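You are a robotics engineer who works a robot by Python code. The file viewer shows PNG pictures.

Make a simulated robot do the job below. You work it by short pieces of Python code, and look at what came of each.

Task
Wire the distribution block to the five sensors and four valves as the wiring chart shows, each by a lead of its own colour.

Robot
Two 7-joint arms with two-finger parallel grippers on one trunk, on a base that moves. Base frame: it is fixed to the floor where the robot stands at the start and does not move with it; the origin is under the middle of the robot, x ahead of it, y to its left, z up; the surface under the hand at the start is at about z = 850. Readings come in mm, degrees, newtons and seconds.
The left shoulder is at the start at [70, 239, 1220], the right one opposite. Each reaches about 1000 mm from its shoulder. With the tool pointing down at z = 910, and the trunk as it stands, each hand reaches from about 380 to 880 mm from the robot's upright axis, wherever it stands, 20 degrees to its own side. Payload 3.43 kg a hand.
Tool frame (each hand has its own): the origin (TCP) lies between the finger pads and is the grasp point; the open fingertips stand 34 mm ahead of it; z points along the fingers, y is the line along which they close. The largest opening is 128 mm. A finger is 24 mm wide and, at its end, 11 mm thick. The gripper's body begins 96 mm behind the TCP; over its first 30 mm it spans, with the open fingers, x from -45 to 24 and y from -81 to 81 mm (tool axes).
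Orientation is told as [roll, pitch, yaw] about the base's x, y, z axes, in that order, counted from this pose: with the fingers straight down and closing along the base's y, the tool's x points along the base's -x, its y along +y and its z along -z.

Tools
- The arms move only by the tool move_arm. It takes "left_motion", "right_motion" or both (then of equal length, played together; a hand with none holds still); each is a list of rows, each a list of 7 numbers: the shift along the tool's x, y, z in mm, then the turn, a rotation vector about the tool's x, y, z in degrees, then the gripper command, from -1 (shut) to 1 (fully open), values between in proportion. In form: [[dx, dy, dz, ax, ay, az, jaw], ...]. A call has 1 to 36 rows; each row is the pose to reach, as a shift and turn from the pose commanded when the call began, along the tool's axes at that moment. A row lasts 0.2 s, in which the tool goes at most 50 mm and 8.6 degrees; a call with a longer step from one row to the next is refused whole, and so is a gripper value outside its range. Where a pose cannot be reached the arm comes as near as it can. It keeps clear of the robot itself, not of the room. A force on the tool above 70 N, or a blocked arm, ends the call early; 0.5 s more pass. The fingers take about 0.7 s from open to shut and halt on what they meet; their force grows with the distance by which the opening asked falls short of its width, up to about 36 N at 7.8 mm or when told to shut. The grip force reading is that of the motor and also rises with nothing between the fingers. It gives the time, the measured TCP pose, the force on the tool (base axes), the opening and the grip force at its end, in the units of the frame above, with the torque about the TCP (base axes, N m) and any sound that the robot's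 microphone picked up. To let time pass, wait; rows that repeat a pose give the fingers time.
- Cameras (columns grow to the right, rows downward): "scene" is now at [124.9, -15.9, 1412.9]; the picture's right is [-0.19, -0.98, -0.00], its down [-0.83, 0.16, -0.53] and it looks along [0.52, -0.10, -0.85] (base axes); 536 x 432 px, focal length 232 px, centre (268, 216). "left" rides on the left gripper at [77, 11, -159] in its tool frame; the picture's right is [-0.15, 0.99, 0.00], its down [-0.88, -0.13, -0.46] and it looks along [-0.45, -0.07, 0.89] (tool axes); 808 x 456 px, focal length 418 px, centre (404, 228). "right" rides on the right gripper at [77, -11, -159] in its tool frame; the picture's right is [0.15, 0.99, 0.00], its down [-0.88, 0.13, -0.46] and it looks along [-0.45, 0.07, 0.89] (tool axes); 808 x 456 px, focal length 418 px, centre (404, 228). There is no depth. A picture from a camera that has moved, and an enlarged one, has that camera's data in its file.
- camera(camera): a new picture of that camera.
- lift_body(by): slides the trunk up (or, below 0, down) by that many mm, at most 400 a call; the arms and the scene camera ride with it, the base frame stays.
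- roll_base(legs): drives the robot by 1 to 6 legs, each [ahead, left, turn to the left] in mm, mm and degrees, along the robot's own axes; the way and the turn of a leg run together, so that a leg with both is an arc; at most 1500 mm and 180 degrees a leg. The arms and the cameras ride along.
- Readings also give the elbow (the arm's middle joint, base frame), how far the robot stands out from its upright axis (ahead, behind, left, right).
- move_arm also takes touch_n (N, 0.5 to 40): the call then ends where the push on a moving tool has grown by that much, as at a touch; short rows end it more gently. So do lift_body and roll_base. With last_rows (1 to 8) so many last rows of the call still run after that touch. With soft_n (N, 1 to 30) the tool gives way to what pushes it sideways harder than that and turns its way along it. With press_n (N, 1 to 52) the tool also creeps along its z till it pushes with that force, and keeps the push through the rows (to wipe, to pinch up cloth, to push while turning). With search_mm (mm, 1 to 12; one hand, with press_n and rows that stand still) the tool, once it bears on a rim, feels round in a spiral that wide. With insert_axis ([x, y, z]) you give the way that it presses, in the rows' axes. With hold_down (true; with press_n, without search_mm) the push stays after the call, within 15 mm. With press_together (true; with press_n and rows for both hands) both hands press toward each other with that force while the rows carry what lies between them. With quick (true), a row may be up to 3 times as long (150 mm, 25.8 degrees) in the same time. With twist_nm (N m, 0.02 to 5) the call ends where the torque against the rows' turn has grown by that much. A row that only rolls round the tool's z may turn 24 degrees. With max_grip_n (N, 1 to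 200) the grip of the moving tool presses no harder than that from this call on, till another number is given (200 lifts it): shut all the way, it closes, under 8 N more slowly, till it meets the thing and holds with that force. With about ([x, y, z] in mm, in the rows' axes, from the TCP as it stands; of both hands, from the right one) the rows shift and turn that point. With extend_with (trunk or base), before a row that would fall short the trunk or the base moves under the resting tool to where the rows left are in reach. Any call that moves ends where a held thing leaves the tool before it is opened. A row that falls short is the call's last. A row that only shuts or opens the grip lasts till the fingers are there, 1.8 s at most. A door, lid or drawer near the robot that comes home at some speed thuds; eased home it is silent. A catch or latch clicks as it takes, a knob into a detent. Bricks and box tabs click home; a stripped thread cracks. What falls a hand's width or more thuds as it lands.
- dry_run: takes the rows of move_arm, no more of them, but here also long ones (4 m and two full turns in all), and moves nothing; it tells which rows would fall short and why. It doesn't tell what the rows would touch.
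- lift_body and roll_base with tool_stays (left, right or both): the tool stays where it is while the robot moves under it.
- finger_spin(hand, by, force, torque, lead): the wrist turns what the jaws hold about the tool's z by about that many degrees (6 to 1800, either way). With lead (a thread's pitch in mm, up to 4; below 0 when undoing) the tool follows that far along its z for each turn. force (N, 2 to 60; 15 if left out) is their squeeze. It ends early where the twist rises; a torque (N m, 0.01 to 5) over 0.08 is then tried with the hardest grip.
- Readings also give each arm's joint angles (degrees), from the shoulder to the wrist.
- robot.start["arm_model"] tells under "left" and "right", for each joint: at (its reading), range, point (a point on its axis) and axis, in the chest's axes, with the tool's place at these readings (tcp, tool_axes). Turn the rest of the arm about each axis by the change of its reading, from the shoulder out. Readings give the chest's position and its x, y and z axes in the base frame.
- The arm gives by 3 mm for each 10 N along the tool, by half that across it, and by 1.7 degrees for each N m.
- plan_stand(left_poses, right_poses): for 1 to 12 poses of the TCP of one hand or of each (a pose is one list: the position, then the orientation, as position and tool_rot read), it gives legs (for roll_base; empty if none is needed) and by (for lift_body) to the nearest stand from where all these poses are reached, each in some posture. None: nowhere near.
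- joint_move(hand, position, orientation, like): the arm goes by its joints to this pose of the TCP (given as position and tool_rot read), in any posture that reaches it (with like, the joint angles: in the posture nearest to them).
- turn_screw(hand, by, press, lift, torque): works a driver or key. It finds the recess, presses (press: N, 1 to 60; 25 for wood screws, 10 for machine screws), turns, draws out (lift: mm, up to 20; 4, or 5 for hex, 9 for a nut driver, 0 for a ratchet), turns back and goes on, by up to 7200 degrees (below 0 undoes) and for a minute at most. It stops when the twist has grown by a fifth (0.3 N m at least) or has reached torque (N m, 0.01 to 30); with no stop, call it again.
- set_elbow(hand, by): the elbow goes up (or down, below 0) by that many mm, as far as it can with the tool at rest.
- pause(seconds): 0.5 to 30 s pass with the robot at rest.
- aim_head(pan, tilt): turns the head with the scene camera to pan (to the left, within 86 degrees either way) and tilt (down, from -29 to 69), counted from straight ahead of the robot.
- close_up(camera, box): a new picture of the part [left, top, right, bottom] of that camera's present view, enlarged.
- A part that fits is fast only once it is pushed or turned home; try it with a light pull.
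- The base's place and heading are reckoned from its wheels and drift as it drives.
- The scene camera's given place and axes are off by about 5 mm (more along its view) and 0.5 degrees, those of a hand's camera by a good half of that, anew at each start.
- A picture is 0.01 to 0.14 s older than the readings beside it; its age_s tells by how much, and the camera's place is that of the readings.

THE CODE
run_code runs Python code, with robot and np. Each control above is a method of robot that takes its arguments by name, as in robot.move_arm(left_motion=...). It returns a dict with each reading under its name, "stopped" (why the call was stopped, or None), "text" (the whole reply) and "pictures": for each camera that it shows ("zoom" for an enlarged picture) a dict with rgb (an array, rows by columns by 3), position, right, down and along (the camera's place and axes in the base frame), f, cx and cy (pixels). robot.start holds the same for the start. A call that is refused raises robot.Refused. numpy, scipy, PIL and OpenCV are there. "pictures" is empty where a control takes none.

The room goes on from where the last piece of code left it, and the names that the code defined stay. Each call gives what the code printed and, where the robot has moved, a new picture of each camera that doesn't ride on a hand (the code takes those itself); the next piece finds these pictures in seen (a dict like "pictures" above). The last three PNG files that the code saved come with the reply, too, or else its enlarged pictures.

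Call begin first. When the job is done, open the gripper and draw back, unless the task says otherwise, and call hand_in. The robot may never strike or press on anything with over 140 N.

Request:
begin()

```text
The code runs in /workdir/runs/start0.
time: 0.0
left_position: [522.2, 3.9, 1181.5]
left_tool_rot: [0.0, 0.0, 0.1]
left_force: [-0.8, 0.6, 0.3]
left_wrist_torque: [0.0, -0.01, -0.01]
left_width: 128.0
left_gripper_force: 0.1
left_joint angles: [108.7, 17.1, -82.9, 100.7, -70.0, 98.6, -93.7]
left_elbow: [463.2, 333.4, 1358.0]
right_position: [428.7, -438.9, 1104.1]
right_tool_rot: [0.2, 0.1, 0.1]
right_force: [0.1, 0.2, 0.0]
right_wrist_torque: [-0.02, -0.01, 0.03]
right_width: 127.8
right_gripper_force: 0.2
right_joint angles: [-11.9, 119.2, 12.6, 124.0, -66.3, 73.7, -143.1]
right_elbow: [147.2, -612.9, 1425.7]
trunk travel left (down, up): [-700.0, 240.0]
robot x, y, heading: [0.5, -3.4, -0.0]
stands out: [576.0, 299.0, 396.0, 700.0]
chest position: [4.1, -2.7, 1219.4]
chest axes: [[1.0, 0.0, -0.0034], [0.0, 1.0, 0.0016], [0.0034, -0.0016, 1.0]]
head pan, tilt: [-11.1, 57.5]
at 0 s; pictures: scene
```

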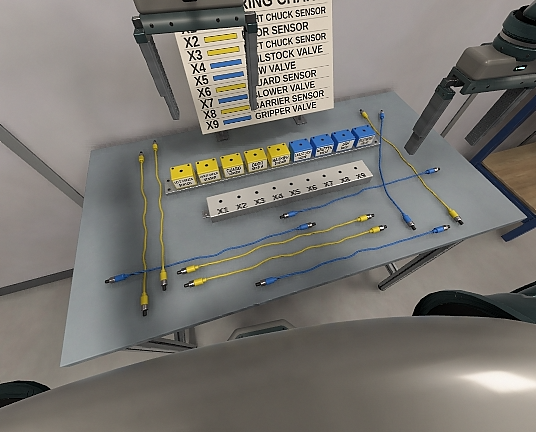

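```python
import json
print(robot.start.keys())
print(robot.start['arm_model'])
print([m for m in dir(robot) if not m.startswith('_')])
from PIL import Image
def save(p,name):
    Image.fromarray(p['rgb']).save(name)
r=robot.camera(camera='left'); print(r.keys(), r['text']); L0=r['pictures']['left']; save(L0,'l0.png')
r=robot.camera(camera='right'); R0=r['pictures']['right']; save(R0,'r0.png')
r=robot.close_up(camera='scene',box=[150,0,400,230]); save(r['pictures']['zoom'],'z0.png')
print({k:v for k,v in r['pictures']['zoom'].items() if k!='rgb'})
```

```text
dict_keys(['stopped', 'text', 'time', 'left_position', 'left_tool_rot', 'left_force', 'left_wrist_torque', 'left_width', 'left_gripper_force', 'left_joint angles', 'left_elbow', 'right_position', 'right_tool_rot', 'right_force', 'right_wrist_torque', 'right_width', 'right_gripper_force', 'right_joint angles', 'right_elbow', 'trunk travel left (down, up)', 'robot x, y, heading', 'stands out', 'chest position', 'chest axes', 'head pan, tilt', 'pictures', 'arm_model'])
{'left': {'at': [108.74, 17.13, -82.91, 100.69, -70.01, 98.58, -93.74], 'range': [[-66.0, 170.0], [-23.0, 147.0], [-147.0, 147.0], [2.0, 144.0], [-164.0, 164.0], [-115.0, 115.0], [-172.0, 172.0]], 'point': [[65.8, 165.2, 0.3], [65.8, 241.3, 0.2], [182.0, 279.3, 40.0], [460.8, 336.8, 139.8], [498.2, 234.3, 167.4], [513.0, 8.5, 202.2], [513.3, 8.4, 147.2]], 'axis': [[0.0, -1.0, 0.0016], [-0.3245, 0.0015, 0.9459], [-0.9039, -0.295, -0.3096], [0.3564, -0.1194, -0.9267], [-0.0646, 0.9863, -0.152], [0.9978, 0.0664, 0.0062], [-0.0064, 0.0024, 1.0]], 'slides': [False, False, False, False, False, False, False], 'tcp': [514.5, 8.0, -33.8], 'tool_axes': [[-1.0, -0.0012, -0.0064], [-0.0011, 1.0, -0.0024], [0.0064, -0.0024, -1.0]]}, 'right': {'at': [-11.95, 119.21,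 12.64, 124.03, -66.3, 73.65, -143.07], 'range': [[-66.0, 170.0], [-23.0, 147.0], [-147.0, 147.0], [2.0, 144.0], [-164.0, 164.0], [-115.0, 115.0], [-172.0, 172.0]], 'point': [[65.8, -161.4, 0.8], [65.8, -237.5, 1.0], [78.6, -349.6, 62.5], [140.9, -607.6, 205.9], [244.5, -567.2, 188.7], [420.3, -435.2, 125.0], [420.6, -435.3, 70.0]], 'axis': [[0.0, -1.0, 0.0016], [-0.979, 0.0003, 0.2036], [0.0994, -0.8721, 0.4792], [-0.0408, 0.4776, 0.8776], [0.7683, 0.5765, -0.278], [-0.6013, 0.799, -0.0048], [0.0057, -0.0017, -1.0]], 'slides': [False, False, False, False, False, False, False], 'tcp': [421.7, -435.6, -111.0], 'tool_axes': [[-1.0, -0.0006, -0.0057], [-0.0006, 1.0, -0.0017], [0.0057, -0.0017, -1.0]]}}
['Refused', 'start']
dict_keys(['stopped', 'text', 'taken', 'pictures']) taken
{'position': array([ 124.9,  -15.9, 1412.9]), 'right': array([-1.918e-01, -9.814e-01, -9.000e-04]), 'down': array([-0.8299,  0.1626, -0.5336]), 'along': array([ 0.5239, -0.1016, -0.8457]), 'f': 436.1, 'cx': 254.9, 'cy': 405.7, 'age_s': 0.053}
at 0 s; pictures: l0.png, r0.png, z0.png
```

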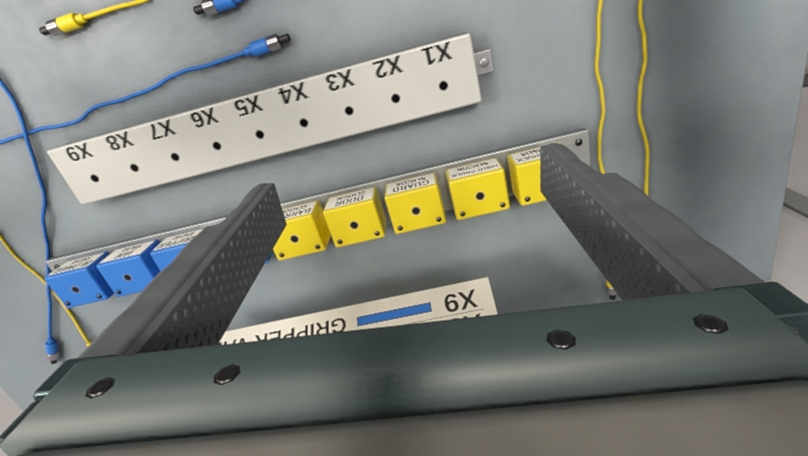

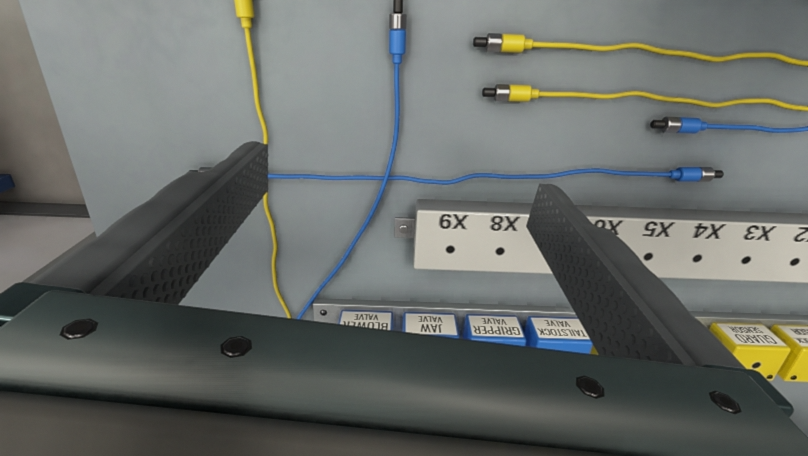

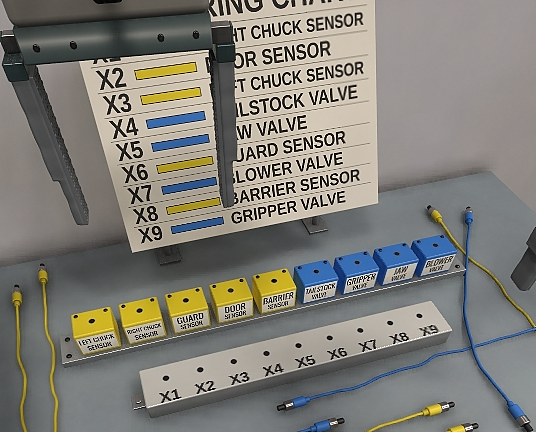

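```python
helper = r'''
import numpy as np, cv2
from PIL import Image
from scipy.spatial.transform import Rotation as Rot
np.set_printoptions(precision=2,suppress=True,linewidth=150)
R0=np.diag([-1.,1,-1])
def rpy2R(rpy): return Rot.from_euler('xyz',rpy,degrees=True).as_matrix()@R0
def R2rpy(R): return Rot.from_matrix(R@R0.T).as_euler('xyz',degrees=True)
def save(p,name):
    Image.fromarray(p['rgb'] if isinstance(p,dict) else p).save(name)
def ray(p,u,v):
    d=np.array(p['along'])+(u-p['cx'])/p['f']*np.array(p['right'])+(v-p['cy'])/p['f']*np.array(p['down'])
    return np.array(p['position'],float),d/np.linalg.norm(d)
def onz(p,u,v,z):
    o,d=ray(p,u,v); return o+d*(z-o[2])/d[2]
def proj(p,X):
    d=np.array(X,float)-np.array(p['position'])
    w=d@np.array(p['along'])
    return np.array([p['cx']+p['f']*(d@np.array(p['right']))/w,p['cy']+p['f']*(d@np.array(p['down']))/w]).T
def tri(obs):
    A=np.zeros((3,3));b=np.zeros(3)
    for p,u,v in obs:
        o,d=ray(p,u,v);M=np.eye(3)-np.outer(d,d);A+=M;b+=M@o
    X=np.linalg.solve(A,b)
    return X,[np.round(proj(p,X)-np.array([u,v]),1).tolist() for p,u,v in obs]
'''
exec(helper)
S={'last':robot.start}
def upd(r):
    if 'left_position' in r: S['last']=r
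    return r
def pose(h):
    r=S['last']; return np.array(r[h+'_position'],float),rpy2R(r[h+'_tool_rot'])
CMD={h:pose(h) for h in('left','right')}
JAW={'left':1.0,'right':1.0}
def brief(r,h=None):
    for k in ([h] if h else ['left','right']):
        print(k,'p',r[k+'_position'],'rot',r[k+'_tool_rot'],'F',r[k+'_force'],'T',r[k+'_wrist_torque'],'w',r[k+'_width'],'g',r[k+'_gripper_force'],'q',r[k+'_joint angles'])
    if r['stopped']: print('STOPPED',r['stopped'])
def cam(c):
    return robot.camera(camera=c)['pictures'][c]
def zoom(c,box):
    return robot.close_up(camera=c,box=[int(b) for b in box])['pictures']['zoom']
r=robot.move_arm(left_motion=[[15*i,35*i,0,0,0,0,1] for i in range(1,9)]); upd(r); print(r['text']); print(r.keys())
save(zoom('scene',[150,0,360,140]),'z0.png')
```

```text
time: 3.0
left_position: [401.5, 286.0, 1183.2]
left_tool_rot: [0.1, 0.1, 0.1]
left_force: [0.1, 0.1, -0.2]
left_wrist_torque: [-0.01, -0.01, 0.02]
left_width: 128.0
left_gripper_force: 0.0
left_joint angles: [109.8, 59.1, -75.6, 130.8, -60.9, 106.1, -102.7]
left_elbow: [300.0, 591.2, 1310.2]
right_position: [428.7, -438.4, 1104.3]
right_tool_rot: [0.2, 0.1, 0.1]
right_force: [0.4, 0.0, 0.1]
right_wrist_torque: [0.01, -0.01, -0.01]
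right_width: 127.8
right_gripper_force: 0.1
right_joint angles: [-12.2, 119.1, 12.6, 123.8, -66.3, 73.6, -143.3]
right_elbow: [147.2, -612.9, 1425.7]
left joints allow a turn about the tool's z of: [70.0, -290.0]
trunk travel left (down, up): [-700.0, 240.0]
robot x, y, heading: [0.5, -3.4, -0.0]
stands out: [484.0, 299.0, 664.0, 699.0]
chest position: [4.0, -1.1, 1219.9]
chest axes: [[1.0, 0.0001, -0.0028], [-0.0001, 1.0, 0.0004], [0.0028, -0.0004, 1.0]]
head pan, tilt: [-11.1, 57.5]
dict_keys(['stopped', 'text', 'time', 'left_position', 'left_tool_rot', 'left_force', 'left_wrist_torque', 'left_width', 'left_gripper_force', 'left_joint angles', 'left_elbow', 'right_position', 'right_tool_rot', 'right_force', 'right_wrist_torque', 'right_width', 'right_gripper_force', 'right_joint angles', 'right_elbow', "left joints allow a turn about the tool's z of", 'trunk travel left (down, up)', 'robot x, y, heading', 'stands out', 'chest position', 'chest axes', 'head pan, tilt', 'pictures'])
at 3 s; pictures: scene, z0.png
```

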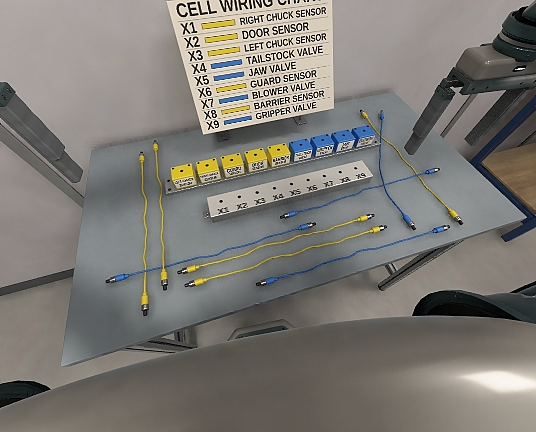

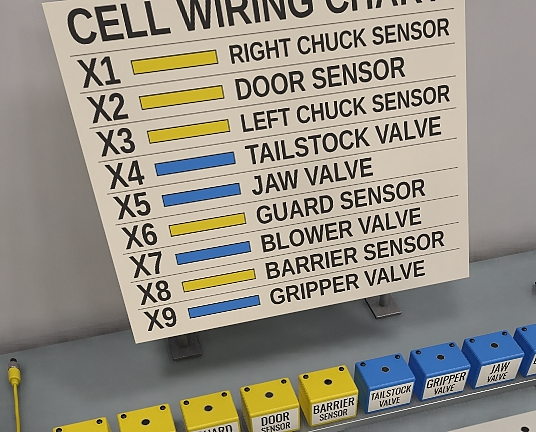

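```python
L1=cam('left'); save(L1,'l0.png')
z1=zoom('right',[460,20,600,110]); save(z1,'z0.png')
z2=zoom('right',[390,190,530,280]); save(z2,'z1.png')
for p in (L0,R0 if isinstance(R0,dict) else z1,L1): print({k:v for k,v in p.items() if k!='rgb'})
```

```text
{'position': array([ 446.3,   15.1, 1340.6]), 'right': array([0.15, 0.99, 0.  ]), 'down': array([ 0.88, -0.13,  0.45]), 'along': array([ 0.45, -0.07, -0.89]), 'f': 417.9, 'cx': 404.0, 'cy': 228.0, 'age_s': 0.037}
{'position': array([ 353.6, -450.8, 1262.9]), 'right': array([-0.15,  0.99,  0.  ]), 'down': array([0.88, 0.13, 0.45]), 'along': array([ 0.45,  0.07, -0.89]), 'f': 2117.6, 'cx': -234.4, 'cy': 1053.9, 'age_s': 0.035}
{'position': array([ 324.3,  296.6, 1340.5]), 'right': array([0.15, 0.99, 0.  ]), 'down': array([ 0.88, -0.13,  0.46]), 'along': array([ 0.45, -0.07, -0.89]), 'f': 417.9, 'cx': 404.0, 'cy': 228.0, 'age_s': 0.049}
at 3 s; pictures: l0.png, z0.png, z1.png
```

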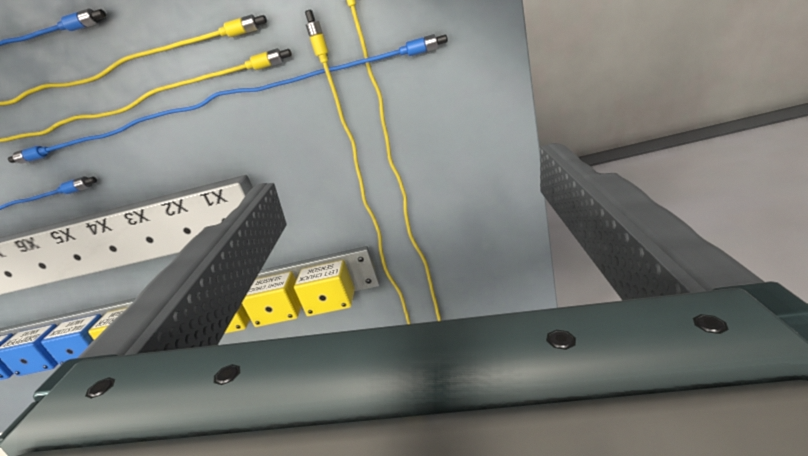

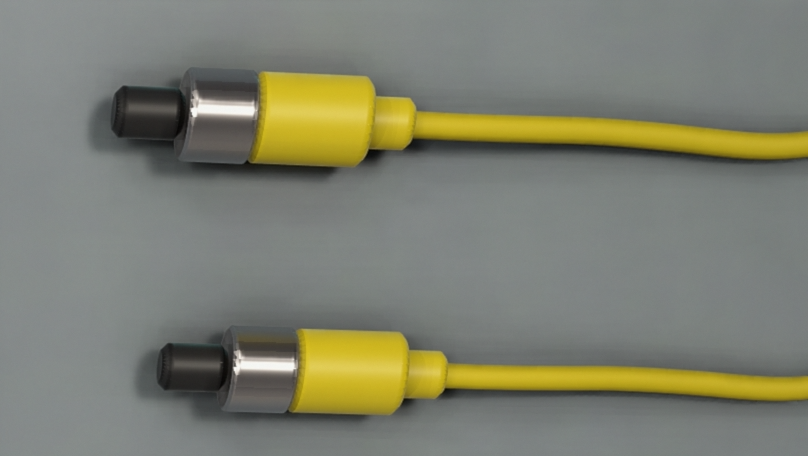

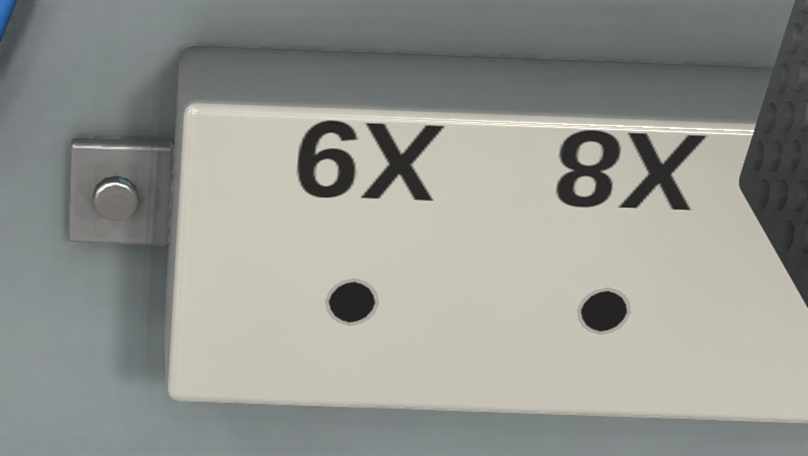

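```python
def rows_to(h,p,R,jaw,step=40.,astep=7.,start=None,minrows=1,ease=True):
    p0,Rr=pose(h) if start is None else start
    dp=Rr.T@(np.array(p,float)-p0); rv=Rot.from_matrix(Rr.T@R).as_rotvec(degrees=True)
    n=max(minrows,int(np.ceil(np.linalg.norm(dp)/step)),int(np.ceil(np.linalg.norm(rv)/astep)))
    return [list(dp*i/n)+list(rv*i/n)+[jaw] for i in range(1,n+1)]
def path_rows(h,wps,jaw,step=40.,astep=7.):
    p0,Rr=pose(h); rows=[]; pa,Ra=p0,Rr
    for p,R in wps:
        p=np.array(p,float); rv=Rot.from_matrix(Ra.T@R).as_rotvec()
        n=max(1,int(np.ceil(np.linalg.norm(p-pa)/step)),int(np.ceil(np.degrees(np.linalg.norm(rv))/astep)))
        for i in range(1,n+1):
            pi=pa+(p-pa)*i/n; Ri=Ra@Rot.from_rotvec(rv*i/n).as_matrix()
            rows.append((pi,Ri))
        pa,Ra=p,R
    return rows
def rel(h,poses,jaw,base=None):
    p0,Rr=pose(h) if base is None else base
    return [[float(x) for x in list(Rr.T@(p-p0))+list(Rot.from_matrix(Rr.T@R).as_rotvec(degrees=True))+[jaw]] for p,R in poses]
def go(h,wps,jaw=None,step=40.,astep=7.,quiet=False,**kw):
    if jaw is None: jaw=JAW[h]
    JAW[h]=jaw
    poses=path_rows(h,wps,jaw,step,astep)
    while poses:
        # chunk: at most 36 rows and under 150 degrees
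        k=0; Rr=pose(h)[1]
        while k<min(36,len(poses)) and Rot.from_matrix(Rr.T@poses[k][1]).magnitude()<np.radians(120): k+=1
        r=upd(robot.move_arm(**{h+'_motion':rel(h,poses[:k],jaw)},**kw))
        tp,tR=poses[k-1]; poses=poses[k:]
        e=np.linalg.norm(pose(h)[0]-tp); ea=np.degrees(Rot.from_matrix(pose(h)[1].T@tR).magnitude())
        if r['stopped'] or e>8 or ea>4:
            print('!! go',h,'stopped:',r['stopped'],'err',round(e,1),round(ea,1)); 
            if not r['stopped']: print(r['text'])
            r['bad']=True
            break
    if not quiet: brief(r,h)
    return r
def dry(h,wps,step=100,astep=20):
    poses=path_rows(h,wps,JAW[h],step,astep)
    r=robot.dry_run(**{h+'_motion':rel(h,poses,JAW[h])}); return r
Sc=seen['scene']; Rp=cam('right')
for nm,o in dict(X1=[(L0,443,86),(L1,187,231),(Sc,221,201)],X9=[(L0,94,178),(Rp,450,249),(Sc,356,167)],X5=[(L0,260,134),(Rp,648,257),(L1,42,266)],D3=[(L0,416,211),(Rp,756,365),(Sc,231,160)],D2=[(L0,480,196),(L1,269,309)],D9=[(L0,76,289),(Sc,365,130)]).items():
    print(nm,tri(o))
for nm,(u,v) in dict(tabNL=(61,366),tabFL=(91,148),tabFR=(393,90),tabNR=(527,217),chartL=(225,139),chartR=(300,121)).items(): print(nm,onz(Sc,u,v,850))
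leads=dict(Ya=[(141,153),(145,315)],Yb=[(155,142),(164,290)],Ba=[(106,281),(315,224)],Yc=[(178,272),(374,216)],Yd=[(184,286),(386,227)],Bb=[(256,284),(450,227)],Bc=[(280,217),(440,169)],Bd=[(382,110),(415,229)],Ye=[(362,111),(463,223)])
for k,v in leads.items():
    a,b=[onz(Sc,*x,858) for x in v]; print(k,a,b,np.linalg.norm(a-b))
```

```text
X1 (array([501.42,  36.97, 930.86]), [[-7.4, -9.1], [7.6, -0.1], [-0.4, -3.1]])
X9 (array([ 562.6 , -369.51,  888.83]), [[-6.8, 4.2], [1.1, 2.9], [-1.5, 2.9]])
X5 (array([ 533.  , -167.39,  902.12]), [[-15.2, 0.3], [6.8, 1.8], [13.8, -2.0]])
D3 (array([644.81,  -2.36, 914.24]), [[-1.9, 2.3], [1.7, 1.7], [-0.3, 1.4]])
D2 (array([638.12,  73.37, 903.76]), [[-0.4, -0.8], [0.4, 0.7]])
D9 (array([ 689.91, -440.35,  917.46]), [[-8.2, 5.2], [-2.4, 2.5]])
tabNL [199.46 401.11 850.  ]
tabFL [871.46 475.3  850.  ]
tabFR [1008.53 -743.83  850.  ]
tabNR [ 328.2 -810.1  850. ]
chartL [828.48   7.35 850.  ]
chartR [ 877.23 -287.68  850.  ]
Ya [801.84 295.53 858.  ] [264.97 237.71 858.  ] 539.9744174548633
Yb [850.1  252.11 858.  ] [313.25 198.5  858.  ] 539.5244631174879
Ba [361.88 336.34 858.  ] [ 418.05 -204.38  858.  ] 543.6307735587568
Yc [351.38 166.62 858.  ] [ 411.23 -376.16  858.  ] 546.0654155291945
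Yd [313.75 152.22 858.  ] [ 371.47 -393.11  858.  ] 548.3815828528449
Bb [285.62 -16.6  858.  ] [ 337.75 -565.81  858.  ] 551.6776415435984
Bc [ 458.97 -114.2   858.  ] [ 538.9  -664.33  858.  ] 555.9067865845944
Bd [ 871.6  -622.56  858.  ] [ 350.43 -468.08  858.  ] 543.5815427337361
Ye [ 880.65 -541.77  858.  ] [ 342.33 -608.97  858.  ] 542.4979366149789
at 3 s; pictures: none, as the robot has not moved
```

```python
VIEWS=[]
def snap(h,box=None,keep=True):
    p=cam(h) if box is None else zoom(h,box)
    p=dict(p); p['hand']=h; p['tcp']=pose(h) if h!='scene' else None
    if keep: VIEWS.append(p)
    return p
def mosaic(ps,name,cols=2,scale=1.0):
    ims=[p['rgb'] if isinstance(p,dict) else p for p in ps]
    H=max(i.shape[0] for i in ims);W=max(i.shape[1] for i in ims)
    rows=int(np.ceil(len(ims)/cols)); M=np.zeros((rows*H,cols*W,3),np.uint8)
    for k,i in enumerate(ims): M[(k//cols)*H:(k//cols)*H+i.shape[0],(k%cols)*W:(k%cols)*W+i.shape[1]]=i
    if scale!=1: M=cv2.resize(M,None,fx=scale,fy=scale,interpolation=cv2.INTER_AREA)
    save(M,name)
out=[]
for p,rpy in [([520,120,1080],[0,0,0]),([580,0,1080],[0,10,0]),([600,-150,1080],[0,15,-20]),([480,-120,1060],[0,-15,-30])]:
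    r=go('left',[(p,rpy2R(rpy))],jaw=1.0)
    if r.get('bad'): break
    r=upd(robot.pause(seconds=0.5))
    out.append(snap('left'))
mosaic(out,'m.png')
```

```text
left p [519.3, 118.7, 1080.5] rot [0.3, 0.3, 0.0] F [0.0, 0.7, -0.3] T [0.0, 0.03, 0.02] w 128.0 g 0.1 q [99.0, 33.4, -84.9, 115.1, -79.0, 96.0, -97.3]
left p [578.4, 0.8, 1078.5] rot [-0.3, 9.7, 0.1] F [0.0, 0.1, -0.1] T [0.0, -0.02, 0.04] w 128.0 g 0.2 q [96.9, 14.4, -85.5, 87.5, -74.2, 98.8, -104.9]
left p [597.6, -147.8, 1080.5] rot [0.0, 15.3, -20.1] F [-0.2, 0.4, -0.4] T [0.01, -0.03, 0.02] w 128.0 g 0.0 q [98.7, -11.5, -89.5, 52.7, -71.6, 104.8, -133.7]
left p [479.8, -119.3, 1061.7] rot [0.0, -15.1, -29.8] F [0.4, 0.1, -0.1] T [-0.01, 0.03, -0.01] w 128.0 g 0.1 q [102.8, 5.0, -91.2, 112.4, -93.3, 81.8, -101.3]
at 11 s; pictures: scene, m.png
```

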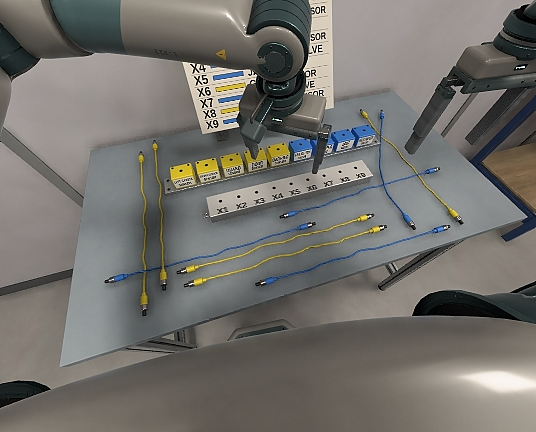

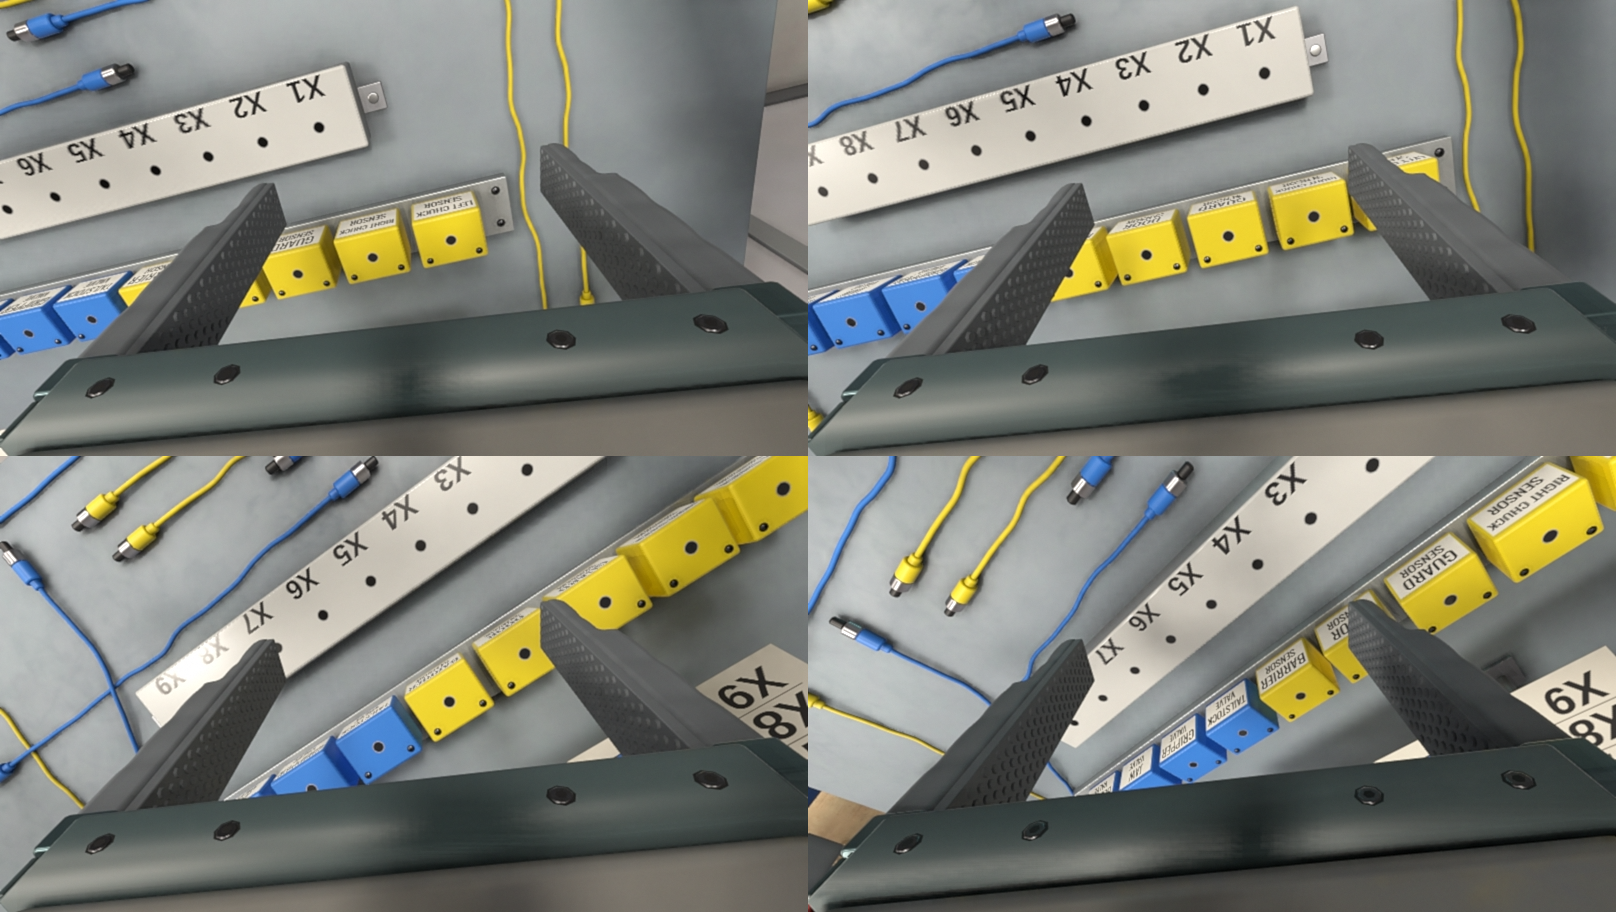

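```python
out=[]
for p,rpy in [([500,-200,1040],[0,-40,10]),([520,-20,1020],[0,-45,8]),([560,-20,1050],[-20,-10,35]),([600,-100,1060],[-20,0,-50])]:
    r=go('left',[(p,rpy2R(rpy))],jaw=1.0)
    if r.get('bad'): break
    r=upd(robot.pause(seconds=0.5))
    out.append(snap('left'))
mosaic(out,'m.png')
r=go('left',[([520,100,1120],rpy2R([0,0,0])),([420,300,1150],rpy2R([0,0,0]))])
out=[]
for p,rpy in [([600,-420,1080],[0,5,0]),([600,-270,1070],[0,10,20]),([560,-120,1060],[0,0,30]),([540,-330,1020],[0,-45,8]),([520,-130,1020],[0,-45,8]),([600,-300,1050],[20,-10,-30])]:
    r=go('right',[(p,rpy2R(rpy))],jaw=1.0)
    if r.get('bad'): break
    r=upd(robot.pause(seconds=0.5))
    out.append(snap('right'))
mosaic(out,'m2.png')
```

```text
left p [501.3, -201.7, 1041.0] rot [-0.1, -40.0, 9.8] F [-0.3, -0.9, 0.8] T [0.0, -0.01, -0.02] w 128.0 g 0.1 q [105.6, -17.3, -101.0, 101.3, -110.1, 96.4, -51.5]
left p [520.7, -20.8, 1021.7] rot [-0.1, -44.7, 8.2] F [-0.1, 0.2, -0.2] T [-0.01, -0.01, 0.01] w 128.0 g 0.2 q [106.8, 3.4, -110.3, 128.5, -121.3, 96.1, -44.1]
left p [558.1, -20.4, 1048.4] rot [-20.1, -10.2, 34.8] F [0.8, -0.5, -0.2] T [0.03, -0.02, 0.01] w 128.0 g 0.1 q [100.2, 21.1, -94.0, 117.3, -102.9, 76.8, -48.1]
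left p [599.7, -99.5, 1058.6] rot [-20.0, 0.1, -49.9] F [-0.3, -0.2, -0.2] T [0.0, 0.04, 0.0] w 128.0 g 0.0 q [92.7, 5.9, -84.1, 73.4, -70.4, 90.1, -161.2]
left p [421.5, 302.4, 1149.4] rot [-0.2, 0.2, 0.1] F [0.5, 0.0, 0.4] T [-0.03, -0.03, -0.01] w 128.0 g 0.1 q [114.1, 62.1, -88.3, 130.2, -66.1, 99.8, -109.6]
right p [597.8, -418.8, 1081.1] rot [0.0, 4.9, 0.0] F [0.6, -0.7, -0.2] T [-0.03, 0.0, -0.01] w 127.8 g 0.0 q [-44.6, 135.2, 31.1, 92.2, -56.1, 73.1, -155.7]
right p [601.0, -267.3, 1069.2] rot [-0.1, 10.3, 19.9] F [0.6, -1.0, -0.3] T [0.03, 0.0, 0.0] w 127.8 g 0.1 q [-57.0, 145.3, 50.1, 94.3, -59.0, 79.8, -155.6]
!! go right stopped: None err 40.7 3.5
time: 31.6
left_position: [420.7, 302.5, 1150.0]
left_tool_rot: [-0.1, 0.3, 0.1]
left_force: [0.5, -0.2, -0.1]
left_wrist_torque: [-0.02, -0.02, -0.01]
left_width: 128.0
left_gripper_force: 0.0
left_joint angles: [114.4, 62.2, -88.2, 130.3, -65.8, 100.0, -109.4]
left_elbow: [278.0, 606.8, 1316.2]
right_position: [569.9, -159.4, 1062.5]
right_tool_rot: [-0.2, 2.3, 27.4]
right_force: [0.0, 0.1, 0.1]
right_wrist_torque: [0.05, 0.02, 0.02]
right_width: 127.8
right_gripper_force: 0.2
right_joint angles: [-66.2, 146.6, 69.3, 106.3, -71.5, 79.9, -140.2]
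right_elbow: [418.5, -450.0, 1361.5]
right hand out of reach, approached as far as the arm can: row 4 (row 4: joint 1, 2 at its end (1 is at the shoulder); short by 38.0 mm and 4.0 degrees)
right joints allow a turn about the tool's z of: [310.0, -30.0]
trunk travel left (down, up): [-700.0, 240.0]
robot x, y, heading: [0.5, -3.4, -0.0]
stands out: [630.0, 299.0, 673.0, 527.0]
chest position: [3.1, 0.9, 1219.8]
chest axes: [[1.0, -0.0001, -0.0036], [0.0001, 1.0, -0.0006], [0.0036, 0.0006, 1.0]]
head pan, tilt: [-11.1, 57.5]
right p [569.9, -159.4, 1062.5] rot [-0.2, 2.3, 27.4] F [0.0, 0.1, 0.1] T [0.05, 0.02, 0.02] w 127.8 g 0.2 q [-66.2, 146.6, 69.3, 106.3, -71.5, 79.9, -140.2]
at 32 s; pictures: scene, m.png, m2.png
```

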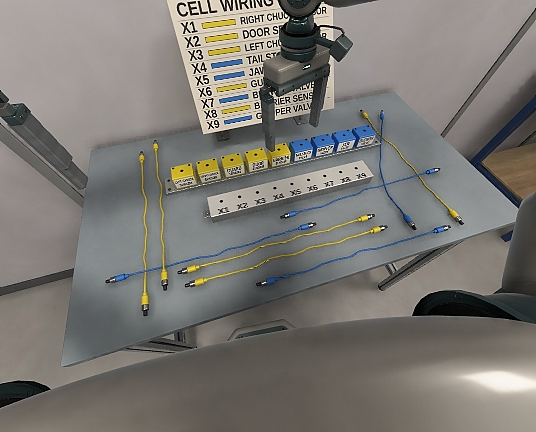

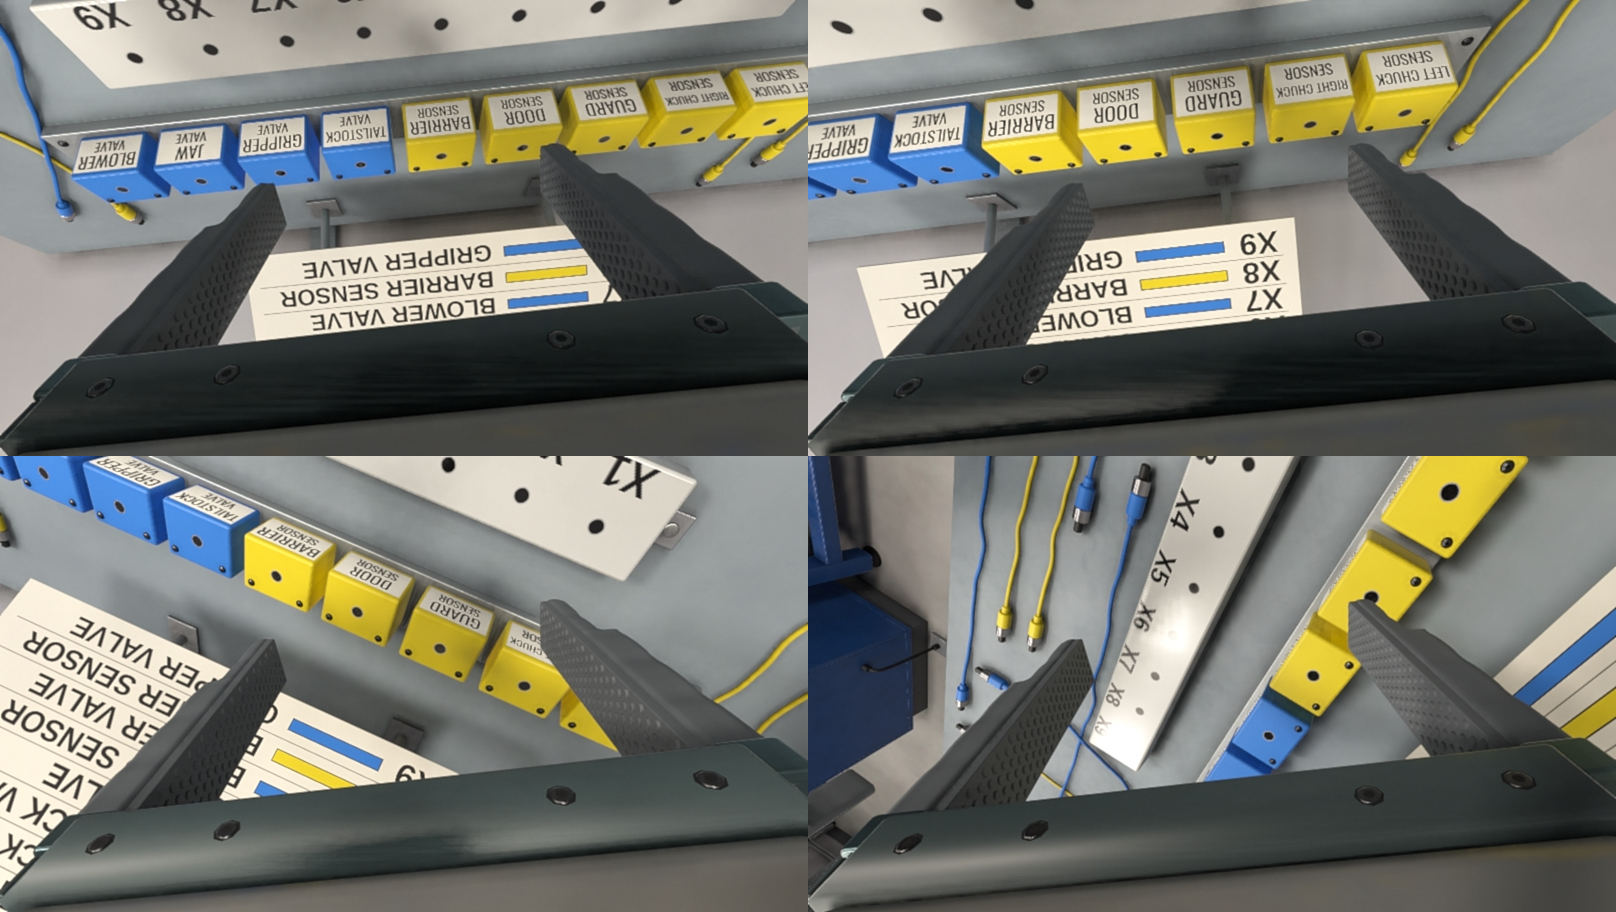

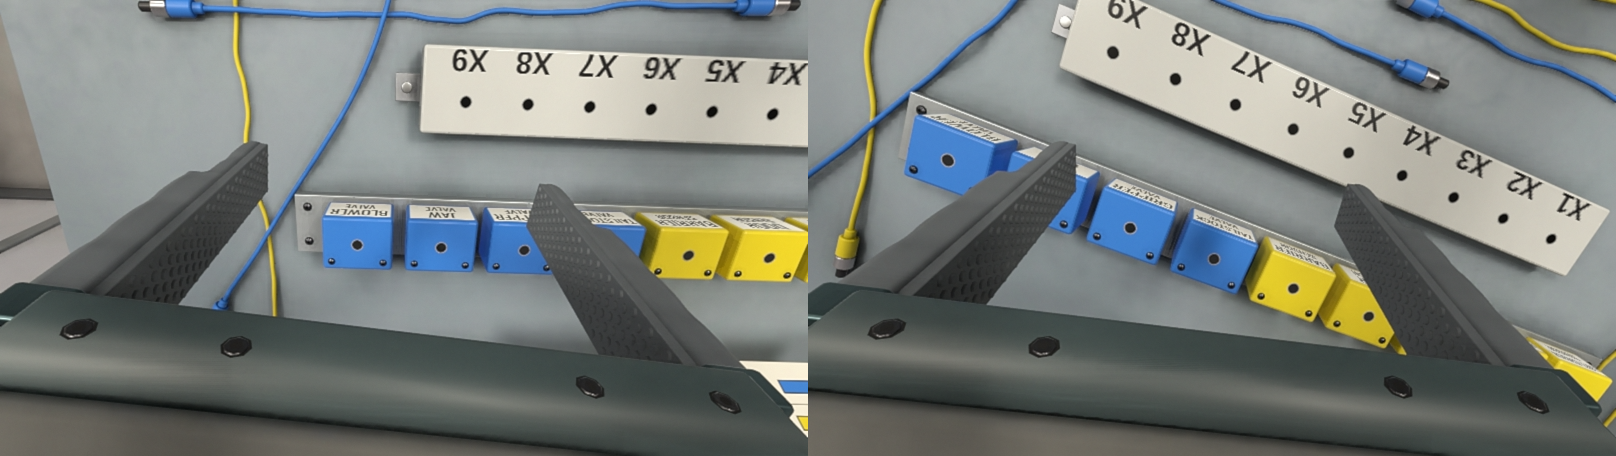

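```python
AM=robot.start['arm_model']
def fk(h,q,full=False):
    m=AM[h]; T=np.eye(3); t=np.zeros(3); pts=[]; axs=[]
    for i in range(7):
        a=np.array(m['axis'][i]); a=a/np.linalg.norm(a); c=np.array(m['point'][i])
        pts.append(T@c+t); axs.append(T@a)
        Ri=Rot.from_rotvec(a*np.radians(q[i]-m['at'][i])).as_matrix()
        t=T@(c-Ri@c)+t; T=T@Ri
    p=T@np.array(m['tcp'])+t; R=T@np.array(m['tool_axes']).T
    if full: return p,R,np.array(pts),np.array(axs)
    return p,R
def chest():
    r=S['last']; return np.array(r['chest position']),np.array(r['chest axes']).T
for h in('left','right'):
    c,C=chest(); p,R=fk(h,S['last'][h+'_joint angles']); print(c+C@p,R2rpy(C@R),pose(h)[0],S['last'][h+'_tool_rot'])
def ik(h,p,R,q0,dz=0,iters=80,center=0.02):
    c,C=chest(); c=c+np.array([0,0,dz]); pt=C.T@(np.array(p)-c); Rt=C.T@R
    lo,hi=np.array(AM[h]['range']).T; q=np.clip(np.array(q0,float),lo,hi); mid=(lo+hi)/2; half=(hi-lo)/2
    for it in range(iters):
        pp,RR,pts,axs=fk(h,q,True)
        e=np.r_[(pt-pp)/300,Rot.from_matrix(Rt@RR.T).as_rotvec()]
        J=np.vstack([np.cross(axs,pp-pts).T/300,axs.T])
        Ji=J.T@np.linalg.inv(J@J.T+1e-4*np.eye(6))
        dq=Ji@e
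        if it<iters-8:
            u=(q-mid)/half; dq+=(np.eye(7)-Ji@J)@(-center*10*u**5)
        n=np.abs(dq).max()
        if n>0.3: dq*=0.3/n
        q=np.clip(q+np.degrees(dq),lo,hi)
    pp,RR,pts,axs=fk(h,q,True)
    err=np.linalg.norm(pt-pp)+5*np.degrees(Rot.from_matrix(Rt@RR.T).magnitude())
    return q,err,np.min(np.minimum(q-lo,hi-q)),c+C@pts[3]
print(ik('right',[420,-380,1130],rpy2R([0,0,0]),[110,59,-80,130,-60,100,-90]))
print(ik('right',[420,-380,1130],rpy2R([0,0,0]),[110,59,-80,130,-60,100,90]))
r=go('right',[([520,-400,1150],rpy2R([0,0,0]))])
```

```text
[ 414.64  305.11 1151.08] [-0.28  0.08  0.13] [ 420.7  302.5 1150. ] [-0.1, 0.3, 0.1]
[ 564.59 -157.97 1065.43] [-0.33  2.18 27.44] [ 569.9 -159.4 1062.5] [-0.2, 2.3, 27.4]
(array([ 115.03,   72.69,  -93.06,  127.35,  -71.13,  101.76, -123.56]), np.float64(7.683011050294351e-14), np.float64(13.242958120009988), array([ 213.28, -635.73, 1287.14]))
(array([ 165.66,   53.45, -147.  ,  129.24,  -63.6 ,   72.48,  172.  ]), np.float64(395.24994029173), np.float64(0.0), array([ 162.08, -569.52, 1475.65]))
right p [521.7, -401.6, 1147.6] rot [0.2, 0.1, 0.1] F [0.1, -0.1, 0.0] T [0.0, -0.04, 0.01] w 127.8 g 0.0 q [-43.3, 119.2, 54.4, 108.7, -67.9, 89.5, -139.1]
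at 34 s; pictures: scene
```

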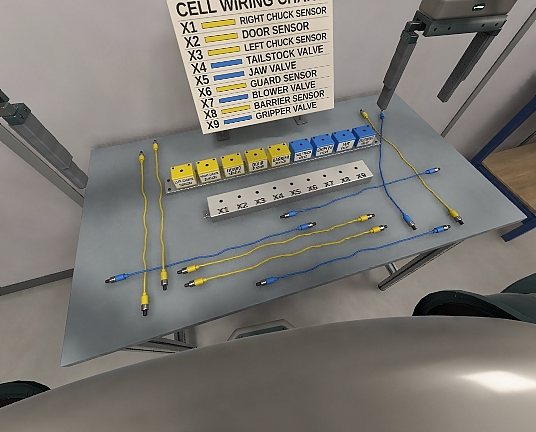

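```python
q,err,m,el=ik('right',[480,-450,1170],rpy2R([0,0,0]),[110,59,-80,130,-60,100,-90]); print(q,err,m,el)
try:
    r=upd(robot.joint_move(hand='right',position=[480,-450,1170],orientation=[0,0,0],like=[float(x) for x in q])); print(r['text'])
except robot.Refused as e: print('refused',e)
```

```text
[ 119.96   71.4   -97.13  109.76  -73.4   106.62 -139.77] 7.287641264533436e-14 8.38158521708516 [ 215.56 -632.69 1300.87]
time: 42.3
left_position: [420.2, 302.3, 1149.8]
left_tool_rot: [-0.1, 0.3, 0.1]
left_force: [0.5, 0.5, -0.2]
left_wrist_torque: [0.02, -0.01, 0.01]
left_width: 128.0
left_gripper_force: 0.0
left_joint angles: [115.3, 62.0, -89.1, 129.9, -65.5, 99.9, -109.7]
left_elbow: [274.9, 602.2, 1317.2]
right_position: [479.6, -451.7, 1170.3]
right_tool_rot: [0.2, 0.0, 0.0]
right_force: [0.0, -0.7, 0.8]
right_wrist_torque: [-0.02, -0.02, 0.0]
right_width: 127.8
right_gripper_force: 0.1
right_joint angles: [116.2, 71.7, -91.3, 110.4, -73.3, 108.7, -138.6]
right_elbow: [219.4, -637.1, 1292.6]
trunk travel left (down, up): [-700.0, 240.0]
robot x, y, heading: [0.5, -3.4, -0.0]
stands out: [536.0, 299.0, 670.0, 710.0]
chest position: [3.4, 0.3, 1216.3]
chest axes: [[1.0, 0.0, -0.003], [0.0, 1.0, 0.0004], [0.003, -0.0004, 1.0]]
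head pan, tilt: [-11.1, 57.5]
at 42 s; pictures: scene
```

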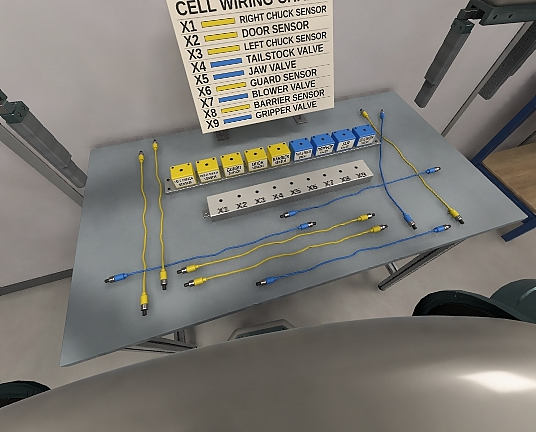

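```python
out=[]
for p,rpy in [([560,-120,1060],[0,0,30]),([540,-330,1020],[0,-45,8]),([520,-130,1020],[0,-45,8]),([420,-200,1000],[0,-45,8]),([600,-300,1050],[20,-10,-10]),([580,-50,1060],[15,0,55])]:
    r=go('right',[(p,rpy2R(rpy))],jaw=1.0)
    if r.get('bad'): break
    r=upd(robot.pause(seconds=0.5))
    out.append(snap('right'))
mosaic(out,'m2.png')
```

```text
right p [558.3, -116.8, 1060.0] rot [-0.2, 0.1, 30.1] F [0.4, -0.1, -0.2] T [-0.03, -0.01, -0.01] w 127.8 g 0.1 q [101.9, 31.7, -93.8, 108.8, -79.9, 89.2, -133.5]
right p [543.5, -332.2, 1017.6] rot [0.5, -44.9, 7.4] F [0.0, 0.4, -0.4] T [0.02, 0.0, -0.03] w 127.8 g 0.1 q [91.7, 75.9, -99.0, 141.1, -137.1, 63.7, -110.4]
!! go right stopped: None err 156.2 0.5
time: 49.1
left_position: [419.6, 302.4, 1149.2]
left_tool_rot: [-0.1, 0.3, 0.1]
left_force: [0.1, 1.1, -0.1]
left_wrist_torque: [0.02, 0.02, 0.0]
left_width: 128.0
left_gripper_force: 0.1
left_joint angles: [115.3, 62.1, -89.5, 130.2, -65.8, 99.5, -109.7]
left_elbow: [274.6, 603.7, 1318.8]
right_position: [539.3, -285.0, 1017.9]
right_tool_rot: [0.5, -44.9, 7.3]
right_force: [-0.6, 1.0, -0.1]
right_wrist_torque: [0.02, 0.01, -0.02]
right_width: 127.8
right_gripper_force: 0.1
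right_joint angles: [90.1, 68.4, -97.7, 144.1, -140.0, 71.2, -102.4]
right_elbow: [258.1, -628.2, 1210.9]
right hand out of reach, approached as far as the arm can: row 2 (row 2: joint 4 at its end (1 is at the shoulder); short by 21.0 mm and 0.0 degrees)
right joints allow a turn about the tool's z of: [320.0, -90.0]
trunk travel left (down, up): [-700.0, 240.0]
robot x, y, heading: [0.5, -3.4, -0.0]
stands out: [581.0, 299.0, 671.0, 694.0]
chest position: [3.1, -0.4, 1218.5]
chest axes: [[1.0, 0.0, -0.0029], [0.0, 1.0, 0.0001], [0.0029, -0.0001, 1.0]]
head pan, tilt: [-11.1, 57.5]
right p [539.3, -285.0, 1017.9] rot [0.5, -44.9, 7.3] F [-0.6, 1.0, -0.1] T [0.02, 0.01, -0.02] w 127.8 g 0.1 q [90.1, 68.4, -97.7, 144.1, -140.0, 71.2, -102.4]
at 49 s; pictures: scene, m2.png
```

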